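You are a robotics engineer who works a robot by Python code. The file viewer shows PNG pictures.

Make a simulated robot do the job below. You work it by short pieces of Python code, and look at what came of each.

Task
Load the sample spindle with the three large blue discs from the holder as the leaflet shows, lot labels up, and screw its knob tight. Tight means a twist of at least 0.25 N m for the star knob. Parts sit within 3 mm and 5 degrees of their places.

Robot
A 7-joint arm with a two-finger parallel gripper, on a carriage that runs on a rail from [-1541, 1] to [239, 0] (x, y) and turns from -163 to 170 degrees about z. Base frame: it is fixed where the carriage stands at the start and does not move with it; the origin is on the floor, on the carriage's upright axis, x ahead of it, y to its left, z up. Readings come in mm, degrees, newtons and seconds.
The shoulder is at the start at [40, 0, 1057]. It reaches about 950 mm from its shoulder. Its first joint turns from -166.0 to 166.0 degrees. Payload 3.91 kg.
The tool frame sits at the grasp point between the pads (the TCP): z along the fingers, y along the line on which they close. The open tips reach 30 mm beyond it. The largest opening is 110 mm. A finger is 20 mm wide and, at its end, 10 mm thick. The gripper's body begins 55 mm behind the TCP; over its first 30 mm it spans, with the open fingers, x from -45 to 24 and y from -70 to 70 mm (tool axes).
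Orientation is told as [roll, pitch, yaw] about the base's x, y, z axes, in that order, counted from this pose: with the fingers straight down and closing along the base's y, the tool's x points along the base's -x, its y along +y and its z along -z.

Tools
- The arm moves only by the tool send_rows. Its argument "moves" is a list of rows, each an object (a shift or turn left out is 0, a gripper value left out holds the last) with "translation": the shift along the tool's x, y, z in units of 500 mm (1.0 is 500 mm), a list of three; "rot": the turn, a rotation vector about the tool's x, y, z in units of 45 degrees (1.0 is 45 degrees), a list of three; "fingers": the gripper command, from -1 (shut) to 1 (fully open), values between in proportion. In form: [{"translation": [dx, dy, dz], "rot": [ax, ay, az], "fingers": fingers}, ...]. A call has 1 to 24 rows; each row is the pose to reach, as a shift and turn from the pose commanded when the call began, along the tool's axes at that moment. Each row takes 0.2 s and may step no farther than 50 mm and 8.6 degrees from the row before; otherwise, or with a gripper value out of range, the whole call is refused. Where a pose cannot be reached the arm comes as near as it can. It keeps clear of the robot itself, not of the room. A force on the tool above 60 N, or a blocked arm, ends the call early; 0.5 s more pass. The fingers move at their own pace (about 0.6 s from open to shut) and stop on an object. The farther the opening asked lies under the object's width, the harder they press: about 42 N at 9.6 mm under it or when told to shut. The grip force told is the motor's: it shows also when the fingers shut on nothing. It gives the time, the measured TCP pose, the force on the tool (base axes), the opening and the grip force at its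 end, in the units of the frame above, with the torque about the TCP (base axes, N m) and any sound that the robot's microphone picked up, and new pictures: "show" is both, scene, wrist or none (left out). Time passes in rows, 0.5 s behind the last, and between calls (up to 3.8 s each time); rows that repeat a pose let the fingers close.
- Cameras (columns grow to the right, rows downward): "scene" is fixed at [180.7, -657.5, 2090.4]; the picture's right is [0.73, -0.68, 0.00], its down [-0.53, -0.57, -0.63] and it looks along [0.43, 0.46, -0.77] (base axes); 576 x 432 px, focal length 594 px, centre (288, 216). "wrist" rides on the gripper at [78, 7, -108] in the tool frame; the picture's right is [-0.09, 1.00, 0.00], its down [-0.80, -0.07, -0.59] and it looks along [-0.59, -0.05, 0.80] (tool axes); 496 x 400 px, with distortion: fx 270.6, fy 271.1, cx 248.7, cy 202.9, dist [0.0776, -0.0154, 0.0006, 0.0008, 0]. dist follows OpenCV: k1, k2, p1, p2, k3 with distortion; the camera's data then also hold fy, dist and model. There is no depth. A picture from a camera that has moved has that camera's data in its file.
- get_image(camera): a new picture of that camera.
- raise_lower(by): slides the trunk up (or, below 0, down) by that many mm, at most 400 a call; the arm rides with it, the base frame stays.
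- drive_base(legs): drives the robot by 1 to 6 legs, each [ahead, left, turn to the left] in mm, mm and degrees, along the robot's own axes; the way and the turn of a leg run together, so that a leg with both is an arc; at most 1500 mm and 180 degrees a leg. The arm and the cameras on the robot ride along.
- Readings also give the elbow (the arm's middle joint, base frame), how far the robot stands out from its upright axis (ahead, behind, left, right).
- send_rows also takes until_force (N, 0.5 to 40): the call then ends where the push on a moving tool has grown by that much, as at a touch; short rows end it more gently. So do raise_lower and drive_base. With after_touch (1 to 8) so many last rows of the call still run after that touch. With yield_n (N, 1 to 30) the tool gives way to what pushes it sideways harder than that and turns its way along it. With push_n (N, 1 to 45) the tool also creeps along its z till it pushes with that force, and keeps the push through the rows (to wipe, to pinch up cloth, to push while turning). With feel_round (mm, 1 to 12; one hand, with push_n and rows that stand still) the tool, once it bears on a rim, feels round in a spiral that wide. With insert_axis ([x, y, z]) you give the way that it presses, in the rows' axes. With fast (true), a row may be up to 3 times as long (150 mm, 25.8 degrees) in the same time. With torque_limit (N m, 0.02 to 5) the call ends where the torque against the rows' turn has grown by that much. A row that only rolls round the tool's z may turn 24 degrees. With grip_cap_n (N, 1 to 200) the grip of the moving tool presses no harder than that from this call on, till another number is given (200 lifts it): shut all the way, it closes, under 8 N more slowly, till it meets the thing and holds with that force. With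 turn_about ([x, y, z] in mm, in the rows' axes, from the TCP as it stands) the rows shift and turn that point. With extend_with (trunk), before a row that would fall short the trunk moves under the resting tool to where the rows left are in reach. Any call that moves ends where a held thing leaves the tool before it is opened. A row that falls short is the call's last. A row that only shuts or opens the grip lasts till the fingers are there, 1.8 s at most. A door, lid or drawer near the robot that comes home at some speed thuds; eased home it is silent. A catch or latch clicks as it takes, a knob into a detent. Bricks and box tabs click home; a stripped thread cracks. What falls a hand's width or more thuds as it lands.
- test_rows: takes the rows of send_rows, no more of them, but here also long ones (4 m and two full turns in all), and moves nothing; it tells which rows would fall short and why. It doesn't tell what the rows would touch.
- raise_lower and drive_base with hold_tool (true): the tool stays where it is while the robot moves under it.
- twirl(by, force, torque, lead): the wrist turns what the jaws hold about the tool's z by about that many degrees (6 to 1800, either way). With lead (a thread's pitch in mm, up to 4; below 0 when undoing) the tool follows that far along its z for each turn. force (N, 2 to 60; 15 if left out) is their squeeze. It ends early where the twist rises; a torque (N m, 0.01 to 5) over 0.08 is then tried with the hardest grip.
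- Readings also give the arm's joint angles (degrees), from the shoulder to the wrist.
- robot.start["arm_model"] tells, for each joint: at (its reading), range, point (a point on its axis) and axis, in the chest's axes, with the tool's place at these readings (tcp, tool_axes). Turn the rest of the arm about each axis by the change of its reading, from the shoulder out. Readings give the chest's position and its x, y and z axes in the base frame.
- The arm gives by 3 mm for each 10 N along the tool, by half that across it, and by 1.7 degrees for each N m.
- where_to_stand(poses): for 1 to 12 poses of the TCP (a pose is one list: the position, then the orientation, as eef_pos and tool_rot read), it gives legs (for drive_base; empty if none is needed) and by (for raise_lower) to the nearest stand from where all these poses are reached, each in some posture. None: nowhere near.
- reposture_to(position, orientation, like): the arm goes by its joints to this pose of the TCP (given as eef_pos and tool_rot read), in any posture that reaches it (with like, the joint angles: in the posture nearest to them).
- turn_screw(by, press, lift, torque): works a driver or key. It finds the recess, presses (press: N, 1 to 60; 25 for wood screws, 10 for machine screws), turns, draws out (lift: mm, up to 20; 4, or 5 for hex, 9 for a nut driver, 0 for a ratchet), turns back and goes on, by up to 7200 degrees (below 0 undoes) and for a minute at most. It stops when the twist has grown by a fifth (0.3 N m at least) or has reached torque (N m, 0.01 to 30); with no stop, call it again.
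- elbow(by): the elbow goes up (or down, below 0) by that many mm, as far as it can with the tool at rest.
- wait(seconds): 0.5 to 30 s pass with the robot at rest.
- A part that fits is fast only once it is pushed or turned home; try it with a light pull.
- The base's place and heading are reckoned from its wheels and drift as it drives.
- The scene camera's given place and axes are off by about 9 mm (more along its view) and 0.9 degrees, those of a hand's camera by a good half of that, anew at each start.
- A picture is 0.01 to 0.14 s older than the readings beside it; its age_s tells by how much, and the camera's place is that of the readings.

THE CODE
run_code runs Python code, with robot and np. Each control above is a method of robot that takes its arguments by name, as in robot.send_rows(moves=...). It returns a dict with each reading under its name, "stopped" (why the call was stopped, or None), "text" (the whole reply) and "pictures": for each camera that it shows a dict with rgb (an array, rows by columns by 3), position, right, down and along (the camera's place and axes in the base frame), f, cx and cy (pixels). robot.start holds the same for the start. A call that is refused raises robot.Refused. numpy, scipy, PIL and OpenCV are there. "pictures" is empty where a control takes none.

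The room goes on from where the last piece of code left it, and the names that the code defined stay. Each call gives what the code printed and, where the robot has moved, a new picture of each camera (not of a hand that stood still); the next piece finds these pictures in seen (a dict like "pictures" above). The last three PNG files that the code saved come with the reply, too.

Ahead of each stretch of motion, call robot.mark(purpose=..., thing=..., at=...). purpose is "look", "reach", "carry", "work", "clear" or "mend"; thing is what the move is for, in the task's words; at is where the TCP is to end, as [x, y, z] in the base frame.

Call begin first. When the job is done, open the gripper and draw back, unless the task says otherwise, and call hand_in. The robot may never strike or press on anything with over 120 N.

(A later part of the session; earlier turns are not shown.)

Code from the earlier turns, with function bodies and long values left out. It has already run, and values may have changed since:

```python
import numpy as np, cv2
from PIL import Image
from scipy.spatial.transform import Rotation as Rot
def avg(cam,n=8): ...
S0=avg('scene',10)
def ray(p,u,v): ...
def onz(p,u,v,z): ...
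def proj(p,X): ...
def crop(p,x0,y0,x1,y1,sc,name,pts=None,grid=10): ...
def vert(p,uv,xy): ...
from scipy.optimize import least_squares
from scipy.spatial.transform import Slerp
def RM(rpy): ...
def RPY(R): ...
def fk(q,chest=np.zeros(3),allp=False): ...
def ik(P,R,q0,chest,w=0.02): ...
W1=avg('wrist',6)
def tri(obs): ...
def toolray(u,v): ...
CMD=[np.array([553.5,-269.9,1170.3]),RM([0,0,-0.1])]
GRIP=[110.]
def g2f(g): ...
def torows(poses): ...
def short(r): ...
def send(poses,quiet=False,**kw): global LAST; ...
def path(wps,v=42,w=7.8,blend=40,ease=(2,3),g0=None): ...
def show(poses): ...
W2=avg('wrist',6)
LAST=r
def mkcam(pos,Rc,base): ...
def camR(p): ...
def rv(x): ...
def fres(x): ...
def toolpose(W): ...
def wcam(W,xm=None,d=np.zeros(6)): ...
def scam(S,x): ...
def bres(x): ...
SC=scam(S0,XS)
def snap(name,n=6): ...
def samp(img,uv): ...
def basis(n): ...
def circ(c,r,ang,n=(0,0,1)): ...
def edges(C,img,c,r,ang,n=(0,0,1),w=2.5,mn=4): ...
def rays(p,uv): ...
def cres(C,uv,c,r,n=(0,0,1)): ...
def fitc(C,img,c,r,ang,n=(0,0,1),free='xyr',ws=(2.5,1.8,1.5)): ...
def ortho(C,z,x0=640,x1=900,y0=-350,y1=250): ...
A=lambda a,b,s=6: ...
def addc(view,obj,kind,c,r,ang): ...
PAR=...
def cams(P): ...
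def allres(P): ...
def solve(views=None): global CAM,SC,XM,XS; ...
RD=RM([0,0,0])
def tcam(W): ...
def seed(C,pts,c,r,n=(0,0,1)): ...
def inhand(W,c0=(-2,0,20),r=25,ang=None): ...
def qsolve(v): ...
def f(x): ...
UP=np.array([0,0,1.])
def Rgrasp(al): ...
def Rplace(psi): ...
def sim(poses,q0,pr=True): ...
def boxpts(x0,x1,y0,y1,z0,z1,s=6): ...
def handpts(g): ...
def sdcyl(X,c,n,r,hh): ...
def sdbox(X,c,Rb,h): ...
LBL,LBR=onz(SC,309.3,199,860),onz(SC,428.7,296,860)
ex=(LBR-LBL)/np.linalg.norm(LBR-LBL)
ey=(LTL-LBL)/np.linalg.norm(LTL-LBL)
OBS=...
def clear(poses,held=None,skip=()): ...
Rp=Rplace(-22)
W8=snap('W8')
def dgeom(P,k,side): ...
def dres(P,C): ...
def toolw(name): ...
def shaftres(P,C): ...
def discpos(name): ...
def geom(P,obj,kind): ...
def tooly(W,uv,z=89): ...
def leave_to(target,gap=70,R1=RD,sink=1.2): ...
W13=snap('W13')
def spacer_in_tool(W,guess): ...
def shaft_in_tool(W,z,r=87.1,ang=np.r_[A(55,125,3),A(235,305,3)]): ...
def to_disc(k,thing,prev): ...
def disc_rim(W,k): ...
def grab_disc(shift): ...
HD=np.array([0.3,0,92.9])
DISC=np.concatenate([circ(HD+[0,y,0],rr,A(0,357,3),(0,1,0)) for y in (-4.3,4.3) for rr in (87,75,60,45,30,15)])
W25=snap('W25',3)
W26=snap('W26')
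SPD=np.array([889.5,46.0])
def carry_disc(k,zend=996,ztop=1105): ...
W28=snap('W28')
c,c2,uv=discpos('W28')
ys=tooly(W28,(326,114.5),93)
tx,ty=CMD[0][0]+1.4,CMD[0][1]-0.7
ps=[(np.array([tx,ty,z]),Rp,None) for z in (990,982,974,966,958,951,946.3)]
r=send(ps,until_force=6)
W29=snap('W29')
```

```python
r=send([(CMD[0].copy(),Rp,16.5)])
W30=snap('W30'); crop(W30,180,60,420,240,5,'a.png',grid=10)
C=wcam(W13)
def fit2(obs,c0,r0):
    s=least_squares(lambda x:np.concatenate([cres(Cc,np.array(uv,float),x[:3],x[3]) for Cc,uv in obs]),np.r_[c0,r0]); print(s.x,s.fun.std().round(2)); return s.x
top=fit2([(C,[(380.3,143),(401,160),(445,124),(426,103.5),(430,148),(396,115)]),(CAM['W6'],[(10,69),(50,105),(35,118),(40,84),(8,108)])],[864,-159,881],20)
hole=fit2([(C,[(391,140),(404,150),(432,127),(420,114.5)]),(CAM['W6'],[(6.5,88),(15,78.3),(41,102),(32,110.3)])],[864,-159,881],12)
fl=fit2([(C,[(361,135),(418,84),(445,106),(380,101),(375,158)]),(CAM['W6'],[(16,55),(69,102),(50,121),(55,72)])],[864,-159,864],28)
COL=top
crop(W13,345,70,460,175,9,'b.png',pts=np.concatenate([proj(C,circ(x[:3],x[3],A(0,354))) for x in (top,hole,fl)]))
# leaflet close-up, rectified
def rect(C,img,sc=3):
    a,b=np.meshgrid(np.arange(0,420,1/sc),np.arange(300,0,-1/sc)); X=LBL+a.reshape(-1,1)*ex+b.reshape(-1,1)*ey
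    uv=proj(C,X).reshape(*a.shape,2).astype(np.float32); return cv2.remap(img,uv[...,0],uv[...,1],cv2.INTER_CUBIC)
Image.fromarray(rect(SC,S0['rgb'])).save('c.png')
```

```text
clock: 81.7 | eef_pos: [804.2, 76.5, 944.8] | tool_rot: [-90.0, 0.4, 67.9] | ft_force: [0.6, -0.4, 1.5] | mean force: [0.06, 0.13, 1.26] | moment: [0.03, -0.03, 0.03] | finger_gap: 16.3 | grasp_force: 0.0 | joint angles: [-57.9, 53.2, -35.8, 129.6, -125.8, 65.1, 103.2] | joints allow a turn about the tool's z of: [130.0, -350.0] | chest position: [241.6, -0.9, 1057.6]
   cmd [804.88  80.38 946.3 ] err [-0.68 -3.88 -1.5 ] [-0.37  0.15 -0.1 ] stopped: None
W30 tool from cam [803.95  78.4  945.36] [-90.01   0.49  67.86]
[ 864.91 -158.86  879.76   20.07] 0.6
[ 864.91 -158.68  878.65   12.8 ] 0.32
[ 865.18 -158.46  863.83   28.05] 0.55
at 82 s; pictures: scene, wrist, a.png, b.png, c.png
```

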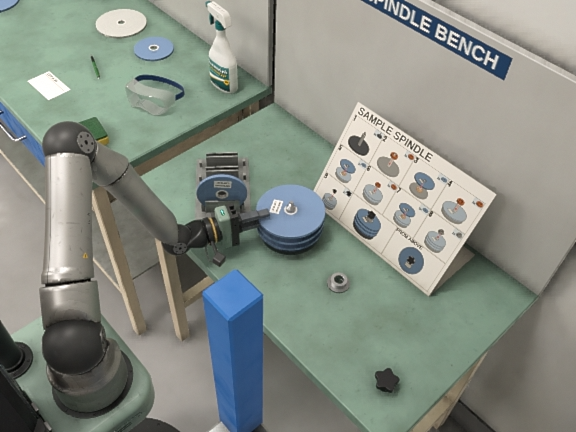

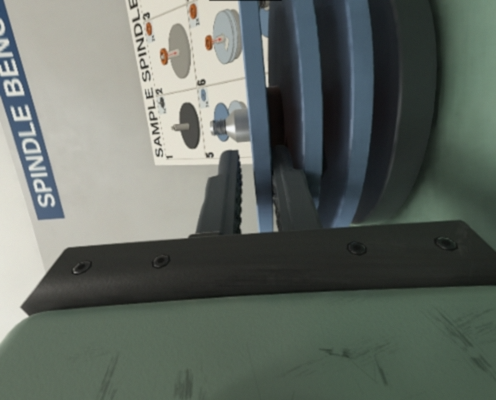

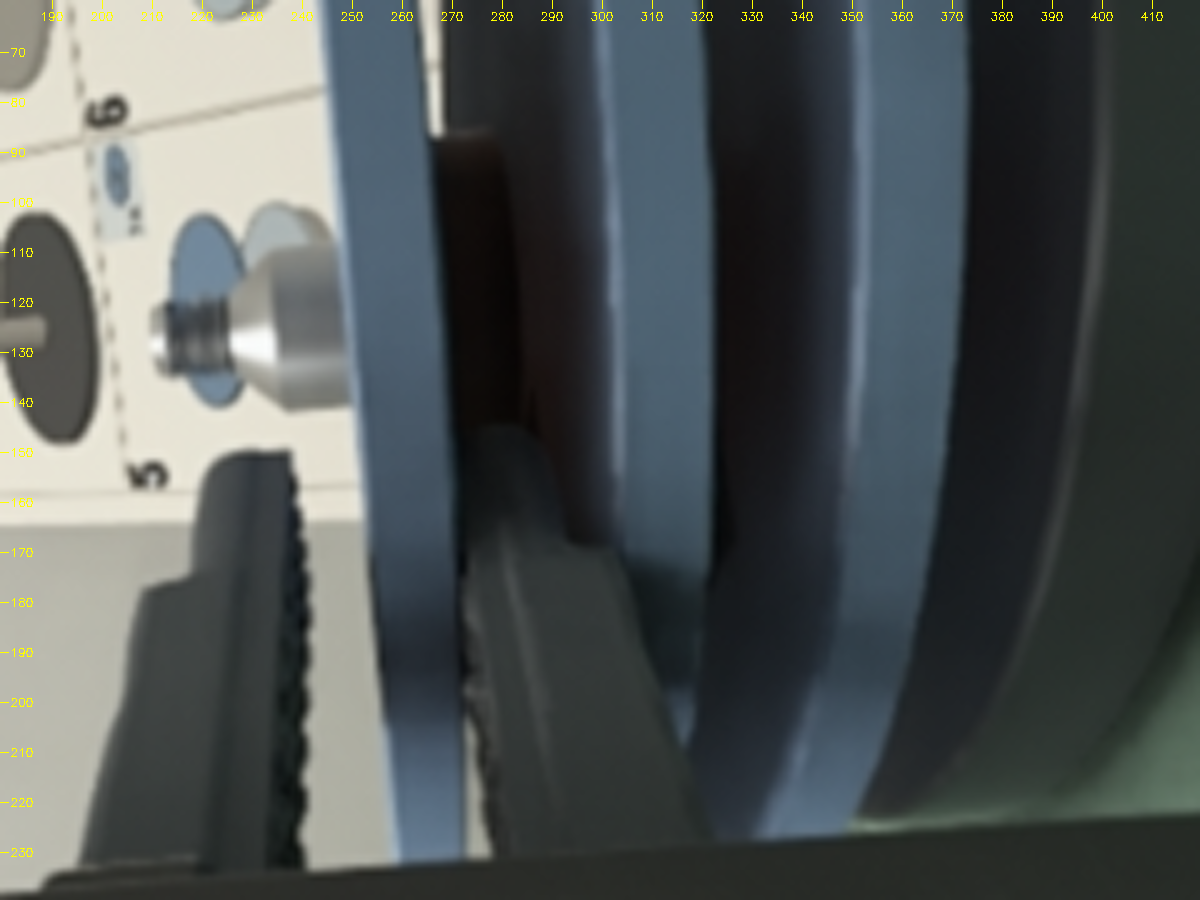

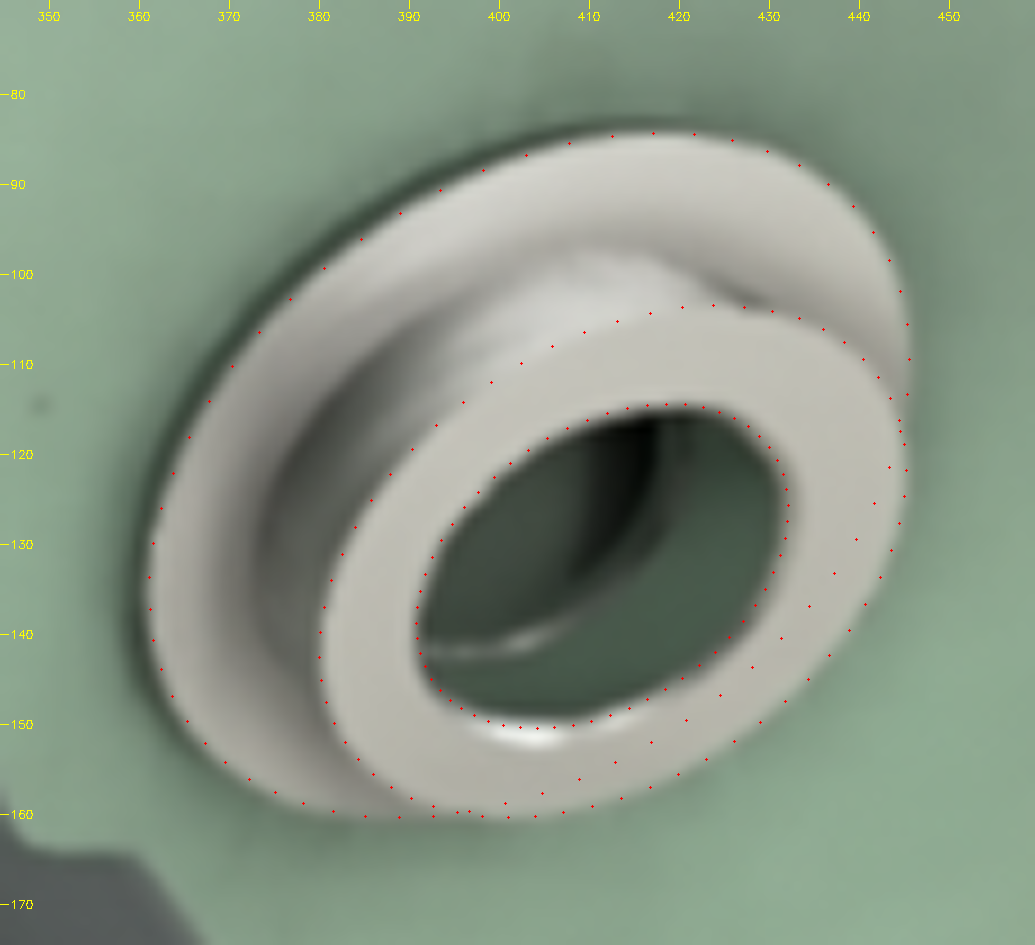

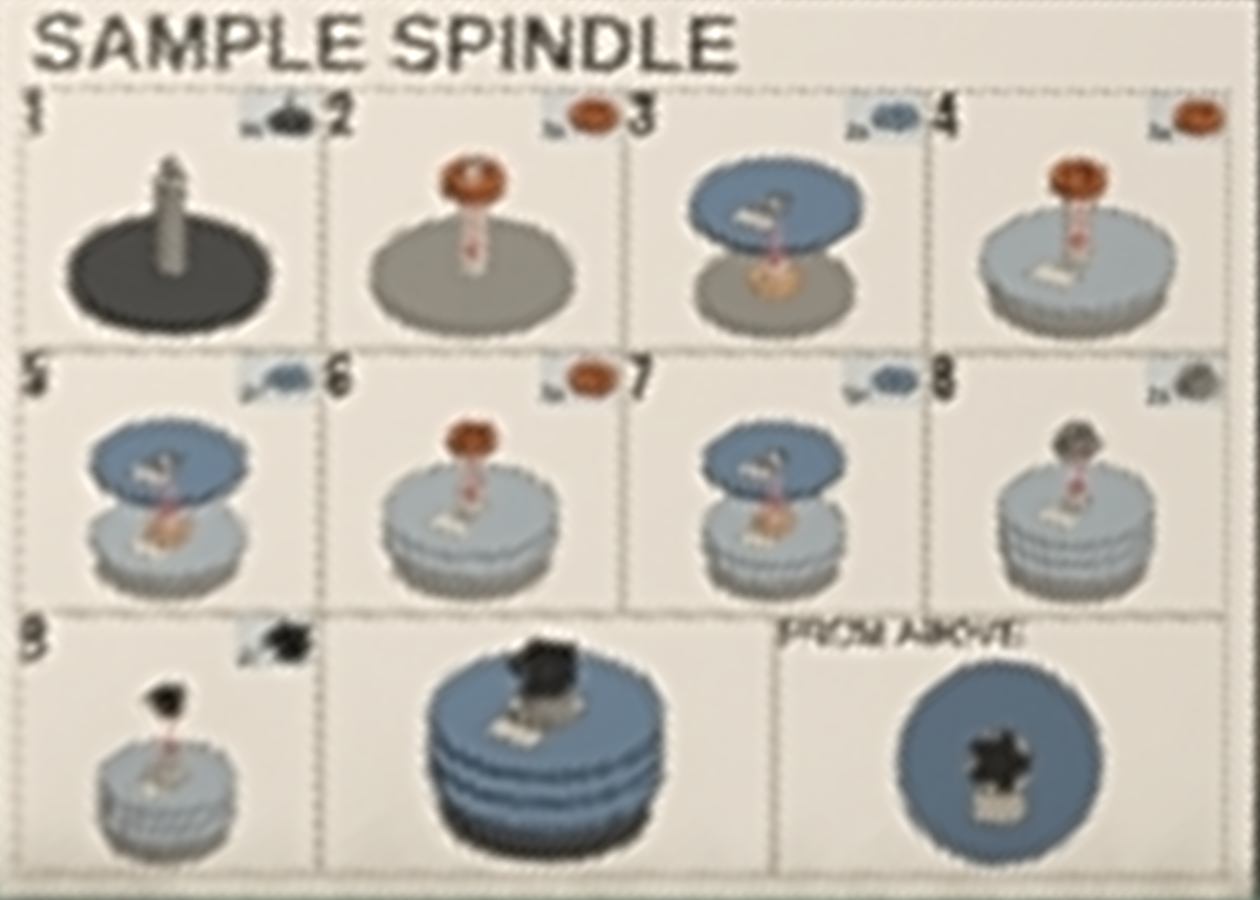

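```python
OBS['stack']=lambda X:sdcyl(X,np.r_[PAR['base'],904],UP,87.3,43)
T=np.r_[COL[:2]+[2.3,2.3],952]; print(T)
def leave_to(target,gap=70,R1=RD,sink=1.2):
    P0=CMD[0].copy()-UP*sink; z=Rp[:,2]; sl=Slerp([0,1],Rot.from_matrix([Rp,R1])); T=np.array(target,float)
    a=P0-z*50
    save=CMD[0].copy(); CMD[0]=P0
    ps=path([(a,Rp,GRIP[0]),(a+[0,-25,55],sl(0.22).as_matrix(),GRIP[0]),(np.r_[(a+(T-a)*0.55)[:2]-[30,0],1010],sl(0.72).as_matrix(),gap),(T+UP*28-[8,-15,0],sl(.98).as_matrix(),gap),(T,R1,gap)],v=44,w=8,blend=20,ease=(3,3))
    CMD[0]=save; return ps
ps=leave_to(T,gap=60,sink=-0.3); c=clear(ps,skip=('stack',)); print([round(OBS['stack'](handpts(g)@R.T+P).min()) for P,R,g in ps]); q=sim(ps,LAST['joint angles'],False); print(q[-1],np.abs(np.diff(q,axis=0)).max(0),q[:,5].min())
tx=robot.test_rows(moves=torows(ps))['text']; print(tx); assert tx=='every row is in reach' and min(v[0] for v in c.values())>8
robot.mark(purpose="reach",thing="metal collar",at=[round(T[0]),round(T[1]),898])
r=send(ps)
W31=snap('W31'); P,R=toolpose(W31); c0=R.T@(COL[:3]-P)
c,_,uv,e=fitc(tcam(W31),W31['rgb'],c0,12.8,A(0,354),free='xyr',ws=(3,2,1.5)); print(c0,c,_,len(uv),e)
cf,_,uv2,e=fitc(tcam(W31),W31['rgb'],c+[0,0,15.7],28,A(-130,130),free='xyz',ws=(2,1.5)); print(cf,len(uv2),e)
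crop(W31,170,50,340,200,7,'a.png',pts=np.r_[uv,uv2]); crop(W31['S'],230,170,430,370,6,'b.png')
```

```text
[ 867.21 -156.56  952.  ]
clearances {('hand', 'table'): (15.1, 0), ('hand', 'shaft'): (51.7, 0), ('hand', 'small'): (51.8, 0), ('hand', 'holder'): (43.3, 0), ('hand', 'col'): (41.0, 18)}
[-18, 3, 20, 20, 25, 33, 29, 25, 23, 22, 23, 24, 26, 24, 29, 44, 55, 61, 65]
[ 12.53  41.73  -3.72  80.44   2.93  57.92 -16.86] [ 9.33  7.03  5.77  8.83 14.69  7.45 14.23] 28.87676862173289
every row is in reach
clock: 85.9 | eef_pos: [863.4, -158.3, 949.5] | tool_rot: [-0.3, 0.3, -0.2] | ft_force: [-0.3, -0.5, -0.2] | moment: [0.0, 0.02, 0.01] | finger_gap: 60.2 | grasp_force: 0.1 | joint angles: [10.3, 41.8, -7.2, 80.6, 5.2, 58.0, -18.5] | joints allow a turn about the tool's z of: [220.0, -190.0] | chest position: [241.7, -1.1, 1057.3]
   cmd [ 867.21 -156.56  952.  ] err [-3.81 -1.74 -2.5 ] [-0.3  0.3 -0.2] stopped: None
W31 tool from cam [ 866.14 -159.58  952.  ] [-0.32  0.18 -0.21]
[ 1.    1.11 72.24] [ 1.31  1.03 72.24] 12.596692687762296 52 0.23043333780207095
[ 0.4   1.08 87.8 ] 44 0.13920787388990347
at 86 s; pictures: scene, wrist, a.png, b.png
```

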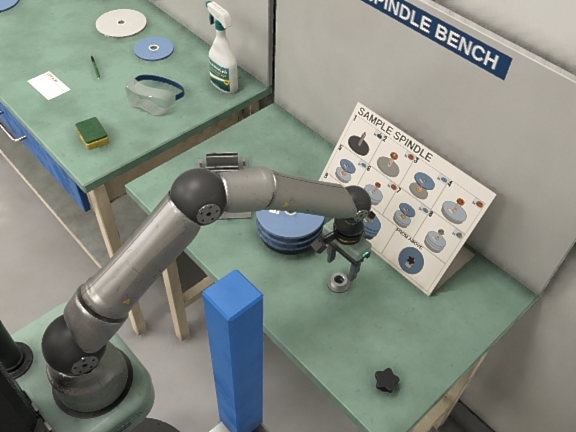

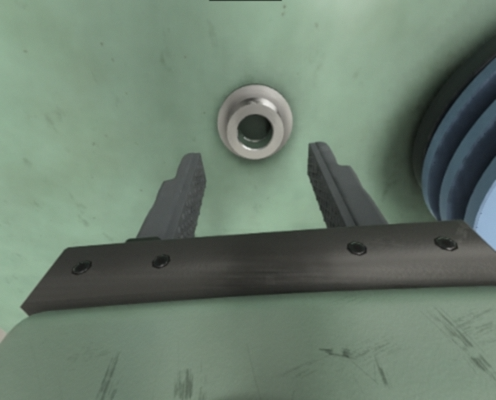

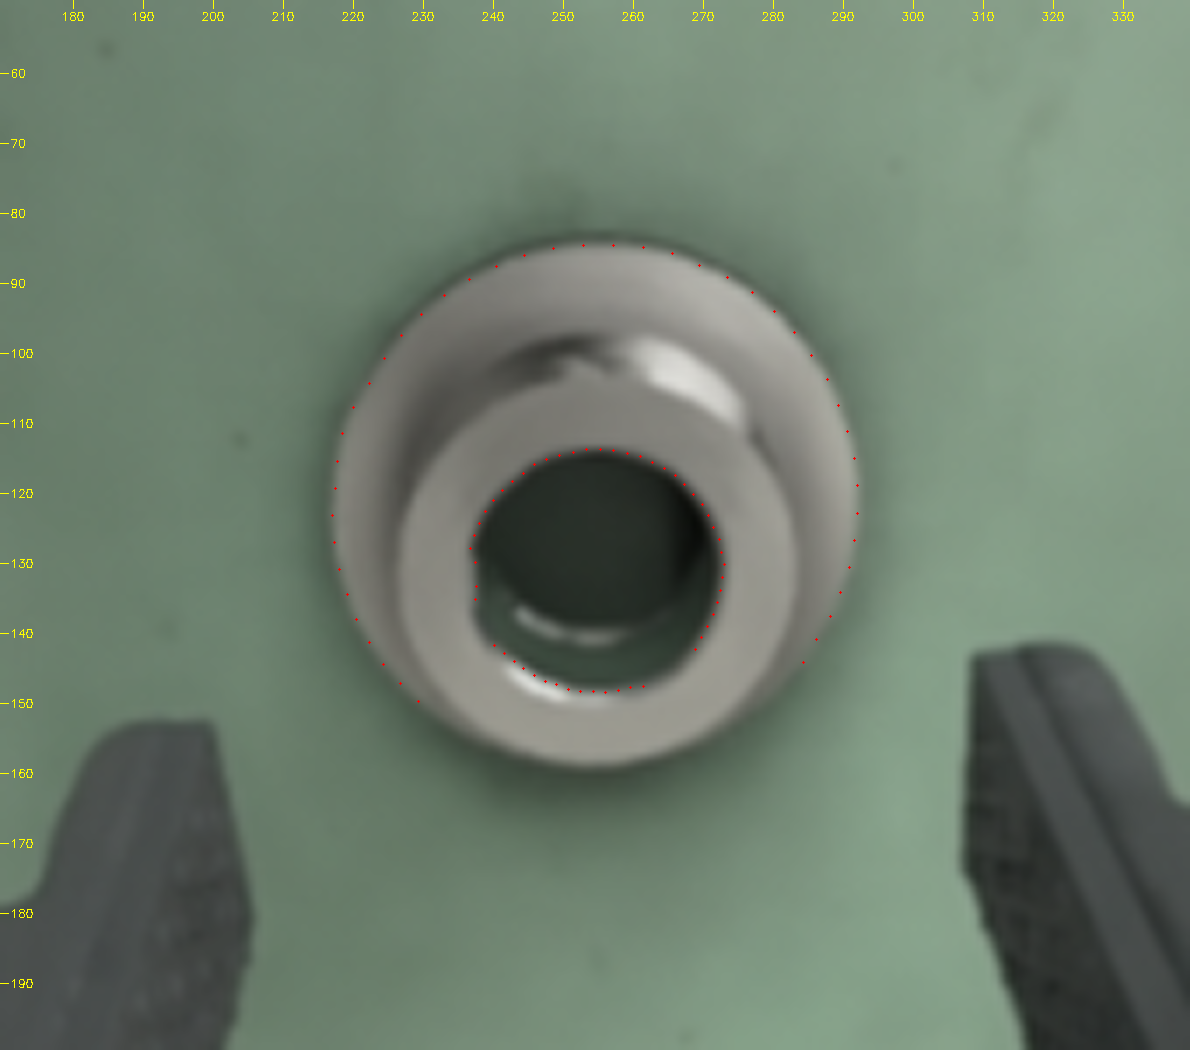

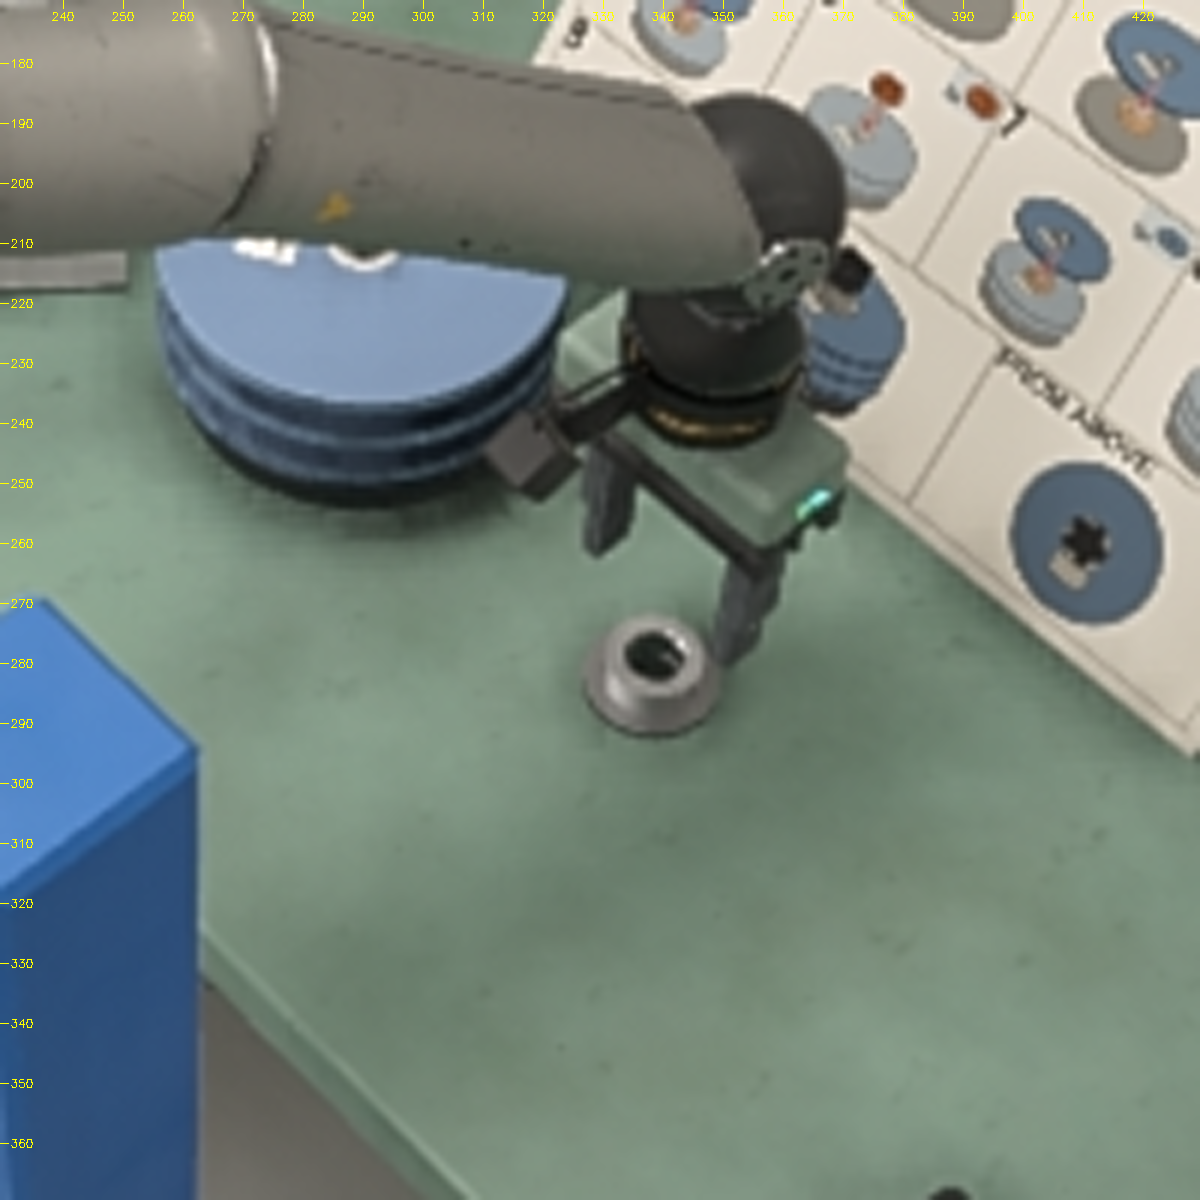

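```python
G=CMD[0]+RD@np.array([0.7,1.2,55]); print(G)
ps=path([(G+UP*25,RD,None),(G,RD,None)],v=24,blend=10,ease=(1,2))+[(G,RD,32)]
r=send(ps); W32=snap('W32',4)
h,_,uv,e=fitc(tcam(W32),W32['rgb'],[0,0,18],20,A(100,260,5),free='xy',ws=(3,2,1.5)); print(h,len(uv),e)
assert 37<r['finger_gap']<41.5 and not r['stopped'] and np.abs(h[:2]).max()<3
SPC=np.array([888.0,45.1]); xy=SPC-(RD@h)[:2]
robot.mark(purpose="carry",thing="metal collar",at=[round(xy[0]),round(xy[1]),983])
OBS.pop('col')
ps=path([(G+[0,3,95],RD,None),(np.r_[xy[0]-8,xy[1]-90,1030],RD,None),(np.r_[xy,1024],RD,None)],v=42,blend=35,ease=(2,3))
RING=np.concatenate([circ([0,0,z],rr,A(0,350,10)) for z in (18,36) for rr in (28,19,13)])
cl=clear(ps,RING,skip=('table',)); assert min(v[0] for v in cl.values())>8
r=send(ps); W33=snap('W33')
h,_,uv,e=fitc(tcam(W33),W33['rgb'],h+[0,0,15],28,A(-50,50,4),free='xy',ws=(3,2,1.5)); print(h,len(uv),e)
h2,r2,uv3,e=fitc(tcam(W33),W33['rgb'],h-[0,0,15],12.7,A(0,354),free='xyr',ws=(3,2,1.5)); print(h2,r2,len(uv3),e)
c2,uv2=shaft_in_tool(W33,946.5,ang=np.r_[A(55,115,3),A(245,305,3)])
crop(W33,100,0,410,250,5,'a.png',pts=np.r_[uv,uv2,uv3])
```

```text
[ 866.51 -155.36  897.  ]
clock: 87.5 | eef_pos: [864.7, -158.6, 896.0] | tool_rot: [-0.4, 0.1, -0.2] | ft_force: [-0.1, 0.5, 0.0] | moment: [-0.02, -0.01, 0.02] | finger_gap: 39.1 | grasp_force: 29.3 | joint angles: [10.6, 45.9, -6.7, 82.6, 5.6, 51.7, -18.7] | joints allow a turn about the tool's z of: [220.0, -190.0] | chest position: [241.7, -0.9, 1057.3]
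   cmd [ 866.51 -155.36  897.  ] err [-1.81 -3.24 -1.  ] [-0.4  0.1 -0.2] stopped: None
W32 tool from cam [ 865.27 -157.5   898.02] [-0.33  0.16 -0.14]
[ 0.3   0.05 18.  ] 33 0.1647712445997589
clearances {('hand', 'stack'): (41.0, 5), ('held', 'stack'): (34.9, 5), ('held', 'shaft'): (12.0, 9), ('hand', 'shaft'): (18.3, 9)}
clock: 89.9 | eef_pos: [888.0, 44.0, 1021.4] | tool_rot: [-0.4, 0.1, -0.2] | ft_force: [-0.4, -0.9, -1.7] | moment: [0.03, 0.0, -0.01] | finger_gap: 39.1 | grasp_force: 25.4 | joint angles: [-7.7, 38.0, -5.3, 75.4, 3.1, 66.9, 2.4] | joints allow a turn about the tool's z of: [200.0, -200.0] | chest position: [241.7, -0.9, 1057.3]
   cmd [ 888.3    45.05 1024.  ] err [-0.3  -1.05 -2.6 ] [-0.4  0.1 -0.2] stopped: None
W33 tool from cam [ 888.07   44.52 1022.52] [-0.47  0.1  -0.22]
[ 1.41  0.86 33.  ] 15 0.3350523859440057
[ 0.9   0.48 18.  ] 12.587424365199082 34 0.2698903832541297
disc in tool [ 2.04 -1.54 76.04] [ 2.12 -0.34 76.22] 41 0.14
at 90 s; pictures: scene, wrist, a.png
```

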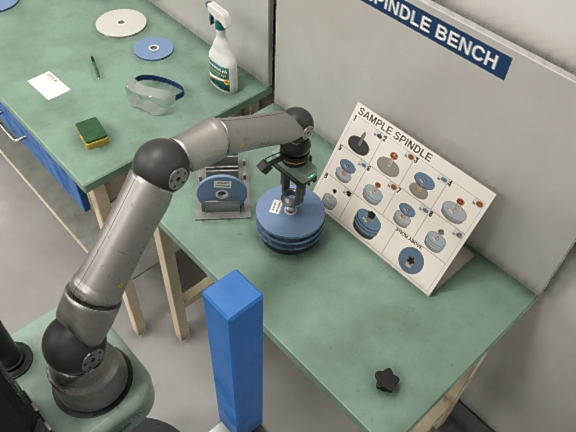

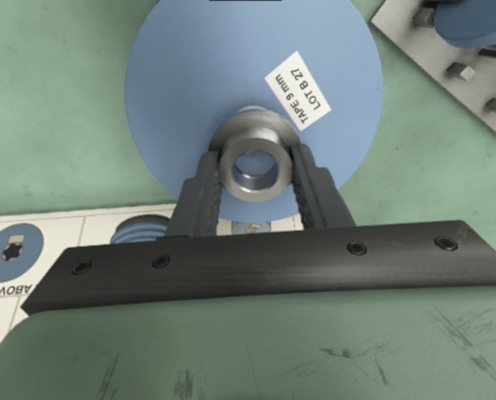

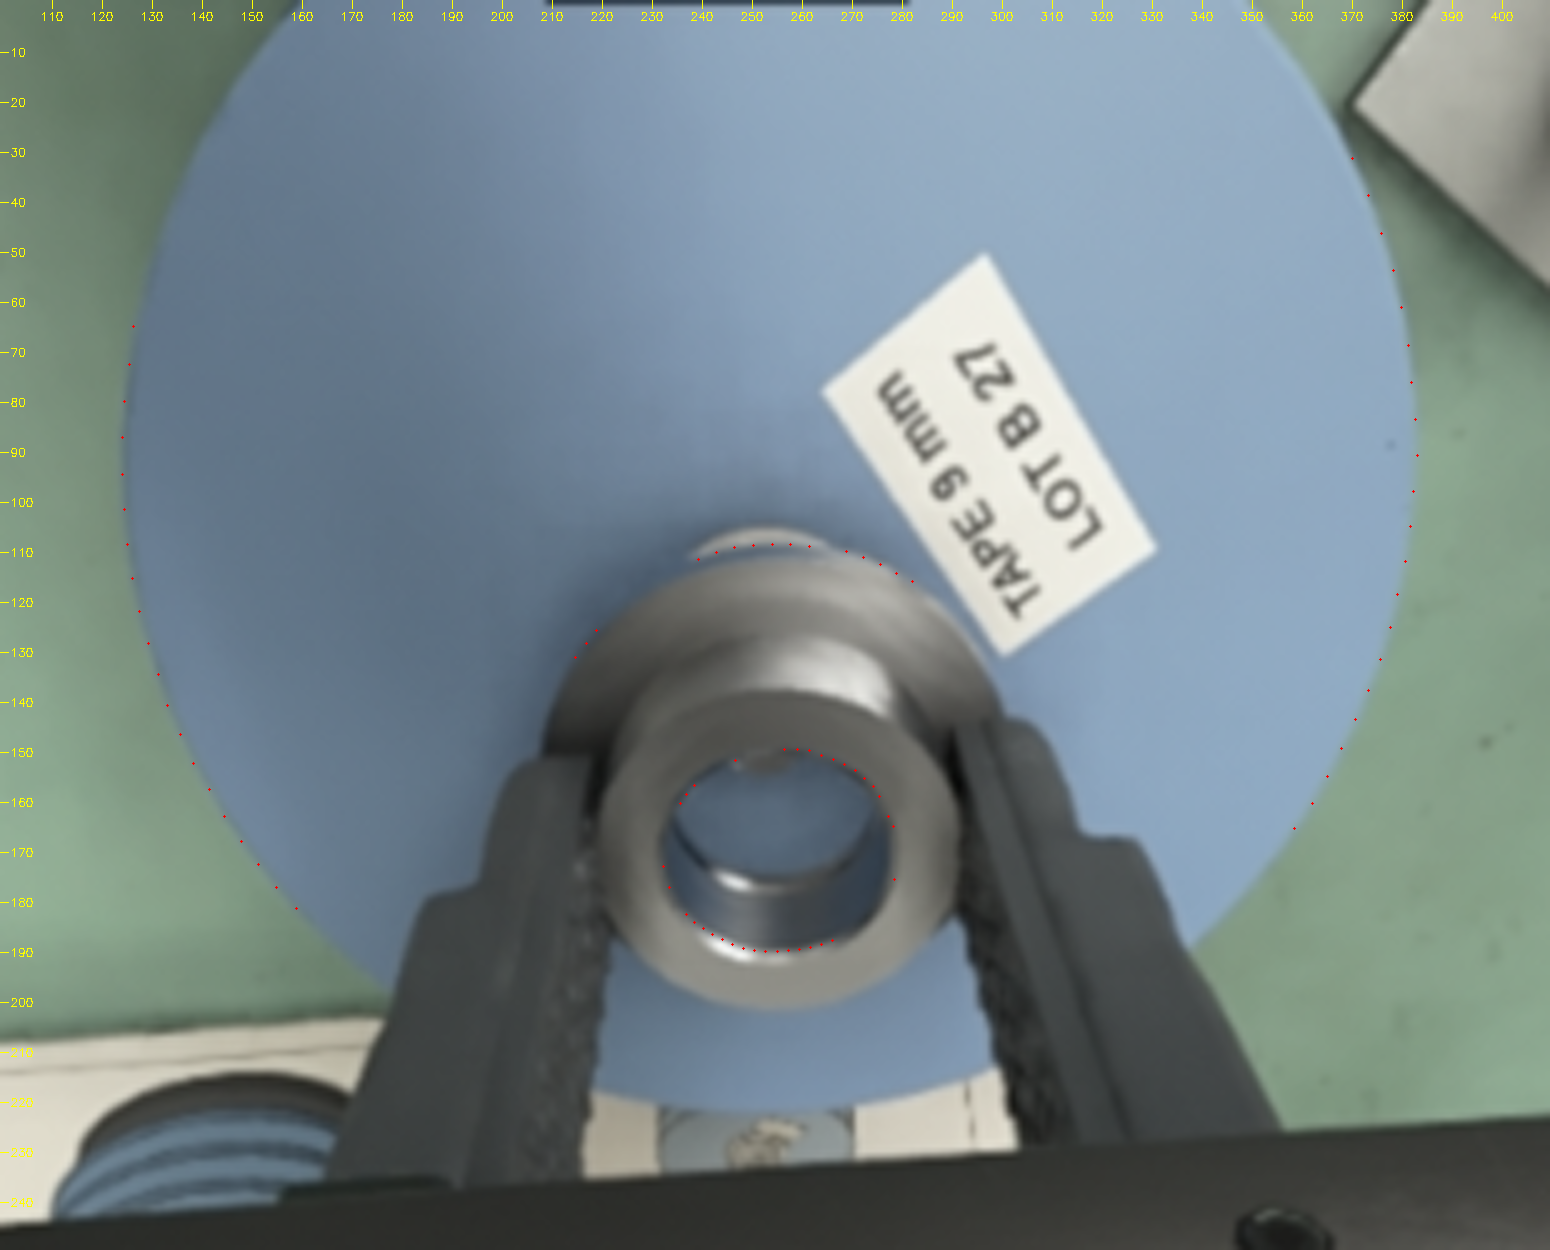

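```python
tx,ty=CMD[0][0]-0.8,CMD[0][1]-0.9
ps=[(np.array([tx,ty,z]),RD,None) for z in (1015,1005,995,988,983.8)]
r=send(ps,until_force=6); W34=snap('W34'); crop(W34,180,90,330,230,8,'a.png',grid=5)
c2,uv2=shaft_in_tool(W34,946.5,ang=np.r_[A(50,95,3),A(265,310,3)])
def bright(W,g=0.55):
    V=dict(W); V['rgb']=(255*(W['rgb']/255.)**g).astype(np.uint8); return V
crop(bright(W1),160,178,206,220,20,'b.png',grid=5); crop(bright(S0),366,360,408,400,20,'c.png',grid=5)
```

```text
clock: 91.8 | eef_pos: [885.8, 43.5, 982.4] | tool_rot: [-0.3, 0.2, -0.1] | ft_force: [-2.0, 1.9, 1.6] | moment: [0.04, 0.01, -0.01] | finger_gap: 39.1 | grasp_force: 25.4 | joint angles: [-7.4, 39.8, -5.0, 78.5, 3.3, 61.9, 2.1] | joints allow a turn about the tool's z of: [200.0, -210.0] | chest position: [241.4, -0.8, 1057.4]
   cmd [887.5   44.15 983.8 ] err [-1.7  -0.65 -1.4 ] [-0.3  0.2 -0.1] stopped: None
W34 tool from cam [886.18  43.36 985.33] [-0.3   0.16 -0.19]
disc in tool [ 0.18 -0.79 38.83] [ 0.01  0.73 39.38] 21 0.12
at 92 s; pictures: scene, wrist, a.png, b.png, c.png
```

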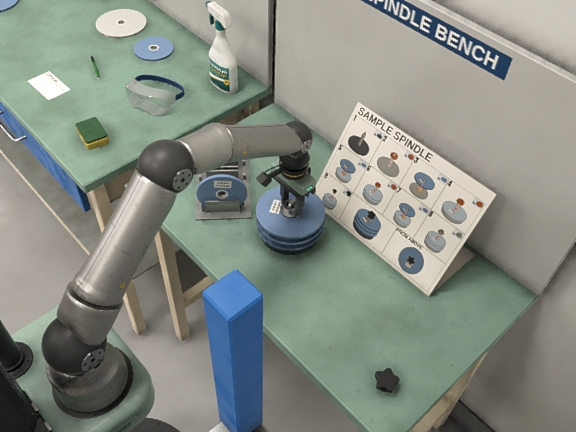

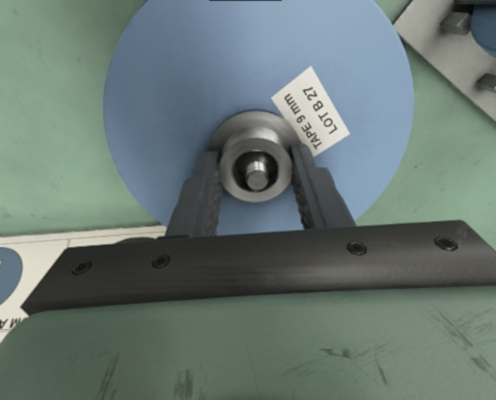

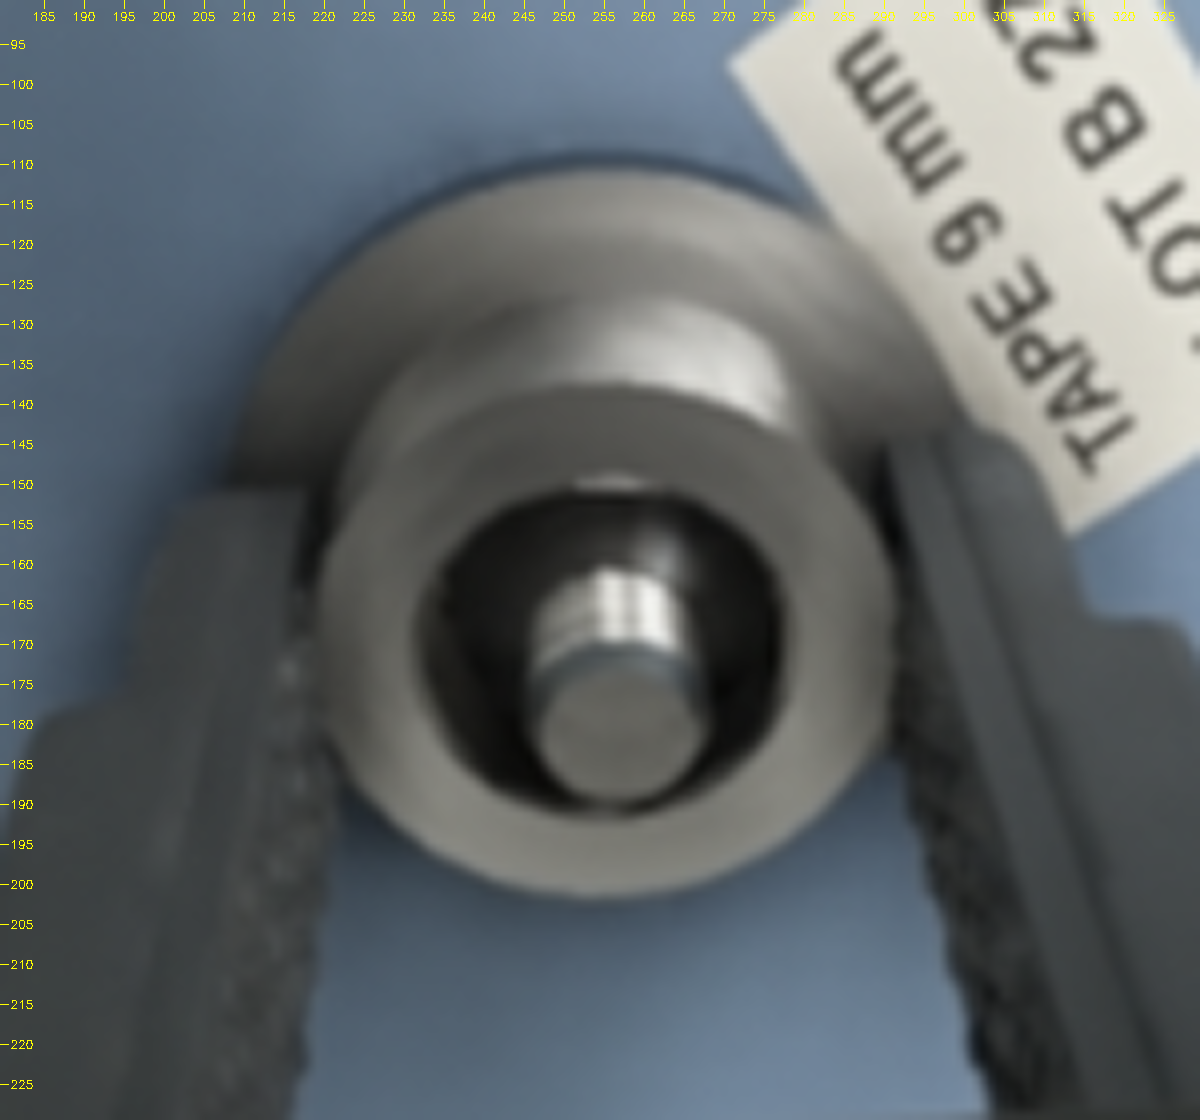

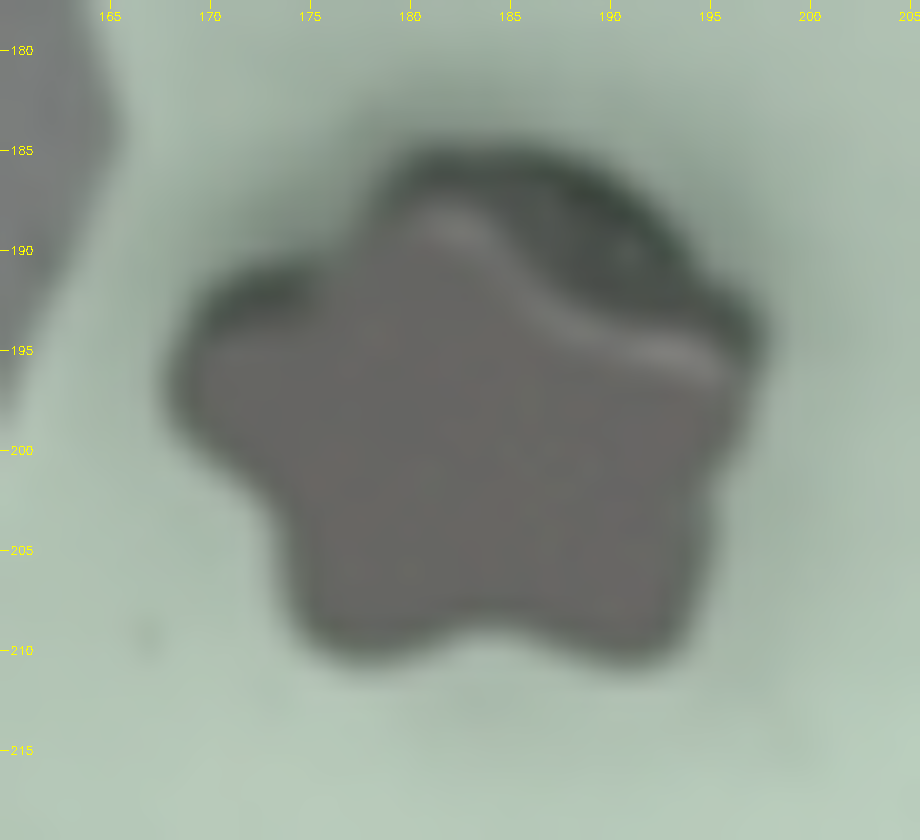

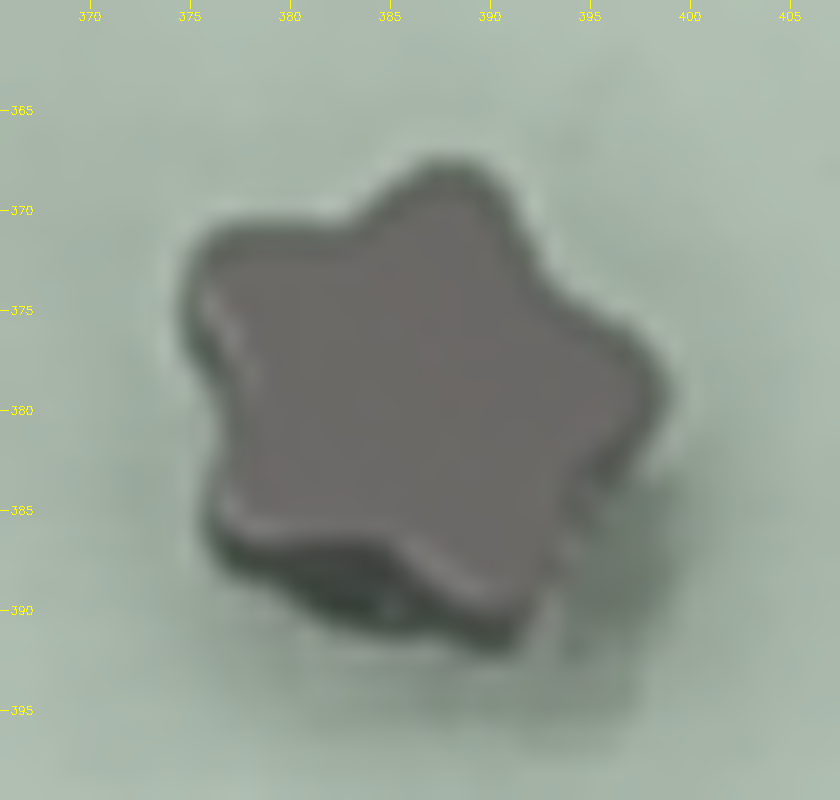

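```python
robot.mark(purpose="clear",thing="metal collar",at=[888,44,1030])
r=send([(CMD[0].copy(),RD,58)])
W35=snap('W35',8); TC=tcam(W35)
cd,uv2=shaft_in_tool(W35,946.5,ang=np.r_[A(45,125,3),A(235,315,3)])
ch,_,uv,e=fitc(TC,W35['rgb'],[0.3,0,20],20,np.r_[A(-40,40,5),A(85,275,5)],free='xyz',ws=(3,2,1.5)); print('collar top',ch,len(uv),e)
cs,rs_,uv3,e=fitc(TC,W35['rgb'],[0,0.5,cd[2]-30],5,A(90,270,8),free='xyr',ws=(2.5,1.5,1.2)); print('stud',cs,rs_,len(uv3),e)
crop(W35,180,90,330,230,8,'a.png',grid=5,pts=np.r_[uv,uv3])
L=np.array([onz(SC,*uv,881) for uv in [(388,367.5),(399,379),(390.8,390.3),(376.5,386),(375,372)]]); cK=L.mean(0); d=L-cK
print(cK,np.hypot(d[:,0],d[:,1]),np.degrees(np.arctan2(d[:,1],d[:,0])),np.degrees(np.angle(np.exp(5j*np.arctan2(d[:,1],d[:,0])).sum()))/5,PAR['knob'])
L=np.array([onz(CAM['W1'],*uv,881) for uv in [(181.3,187.3),(196.7,196.3),(192.7,210.5),(176.3,210.3),(167.8,196.3)]]); cK1=L.mean(0); d=L-cK1
print(cK1,np.hypot(d[:,0],d[:,1]),np.degrees(np.angle(np.exp(5j*np.arctan2(d[:,1],d[:,0])).sum()))/5)
crop(bright(W2),0,140,55,195,16,'b.png',grid=5); crop(bright(W8),0,185,40,230,16,'c.png',grid=5)
```

```text
clock: 92.5 | eef_pos: [887.3, 41.7, 981.3] | tool_rot: [-0.5, 0.0, -0.2] | ft_force: [-1.0, 0.0, 0.6] | mean force: [-0.35, 1.1, 0.81] | moment: [-0.01, -0.03, -0.01] | finger_gap: 58.2 | grasp_force: 0.0 | joint angles: [-7.4, 40.0, -5.1, 78.4, 3.3, 61.9, 2.0] | joints allow a turn about the tool's z of: [200.0, -210.0] | chest position: [241.6, -0.9, 1057.3]
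   cmd [887.5   44.15 983.8 ] err [-0.2  -2.45 -2.5 ] [-0.5  0.  -0.2] stopped: None
W35 tool from cam [887.7   41.4  983.91] [-0.37  0.1  -0.08]
disc in tool [ 1.74  1.22 37.41] [ 1.05  2.44 37.34] 49 0.12
collar top [ 0.75  1.22 17.26] 51 0.17514554637490096
stud [-1.25  1.61  7.34] 4.55850568154592 13 0.24709903024758492
[ 756.  -408.9  881. ] [27.58 28.48 26.92 27.33 26.99] [  31.77  -42.25 -115.49  174.64  102.25] 30.183246825901666 [ 756.04 -410.52  880.75]
[ 757.5  -411.97  881.  ] [28.31 27.35 27.67 27.75 27.4 ] 29.78809698416041
at 92 s; pictures: scene, wrist, a.png, b.png, c.png
```

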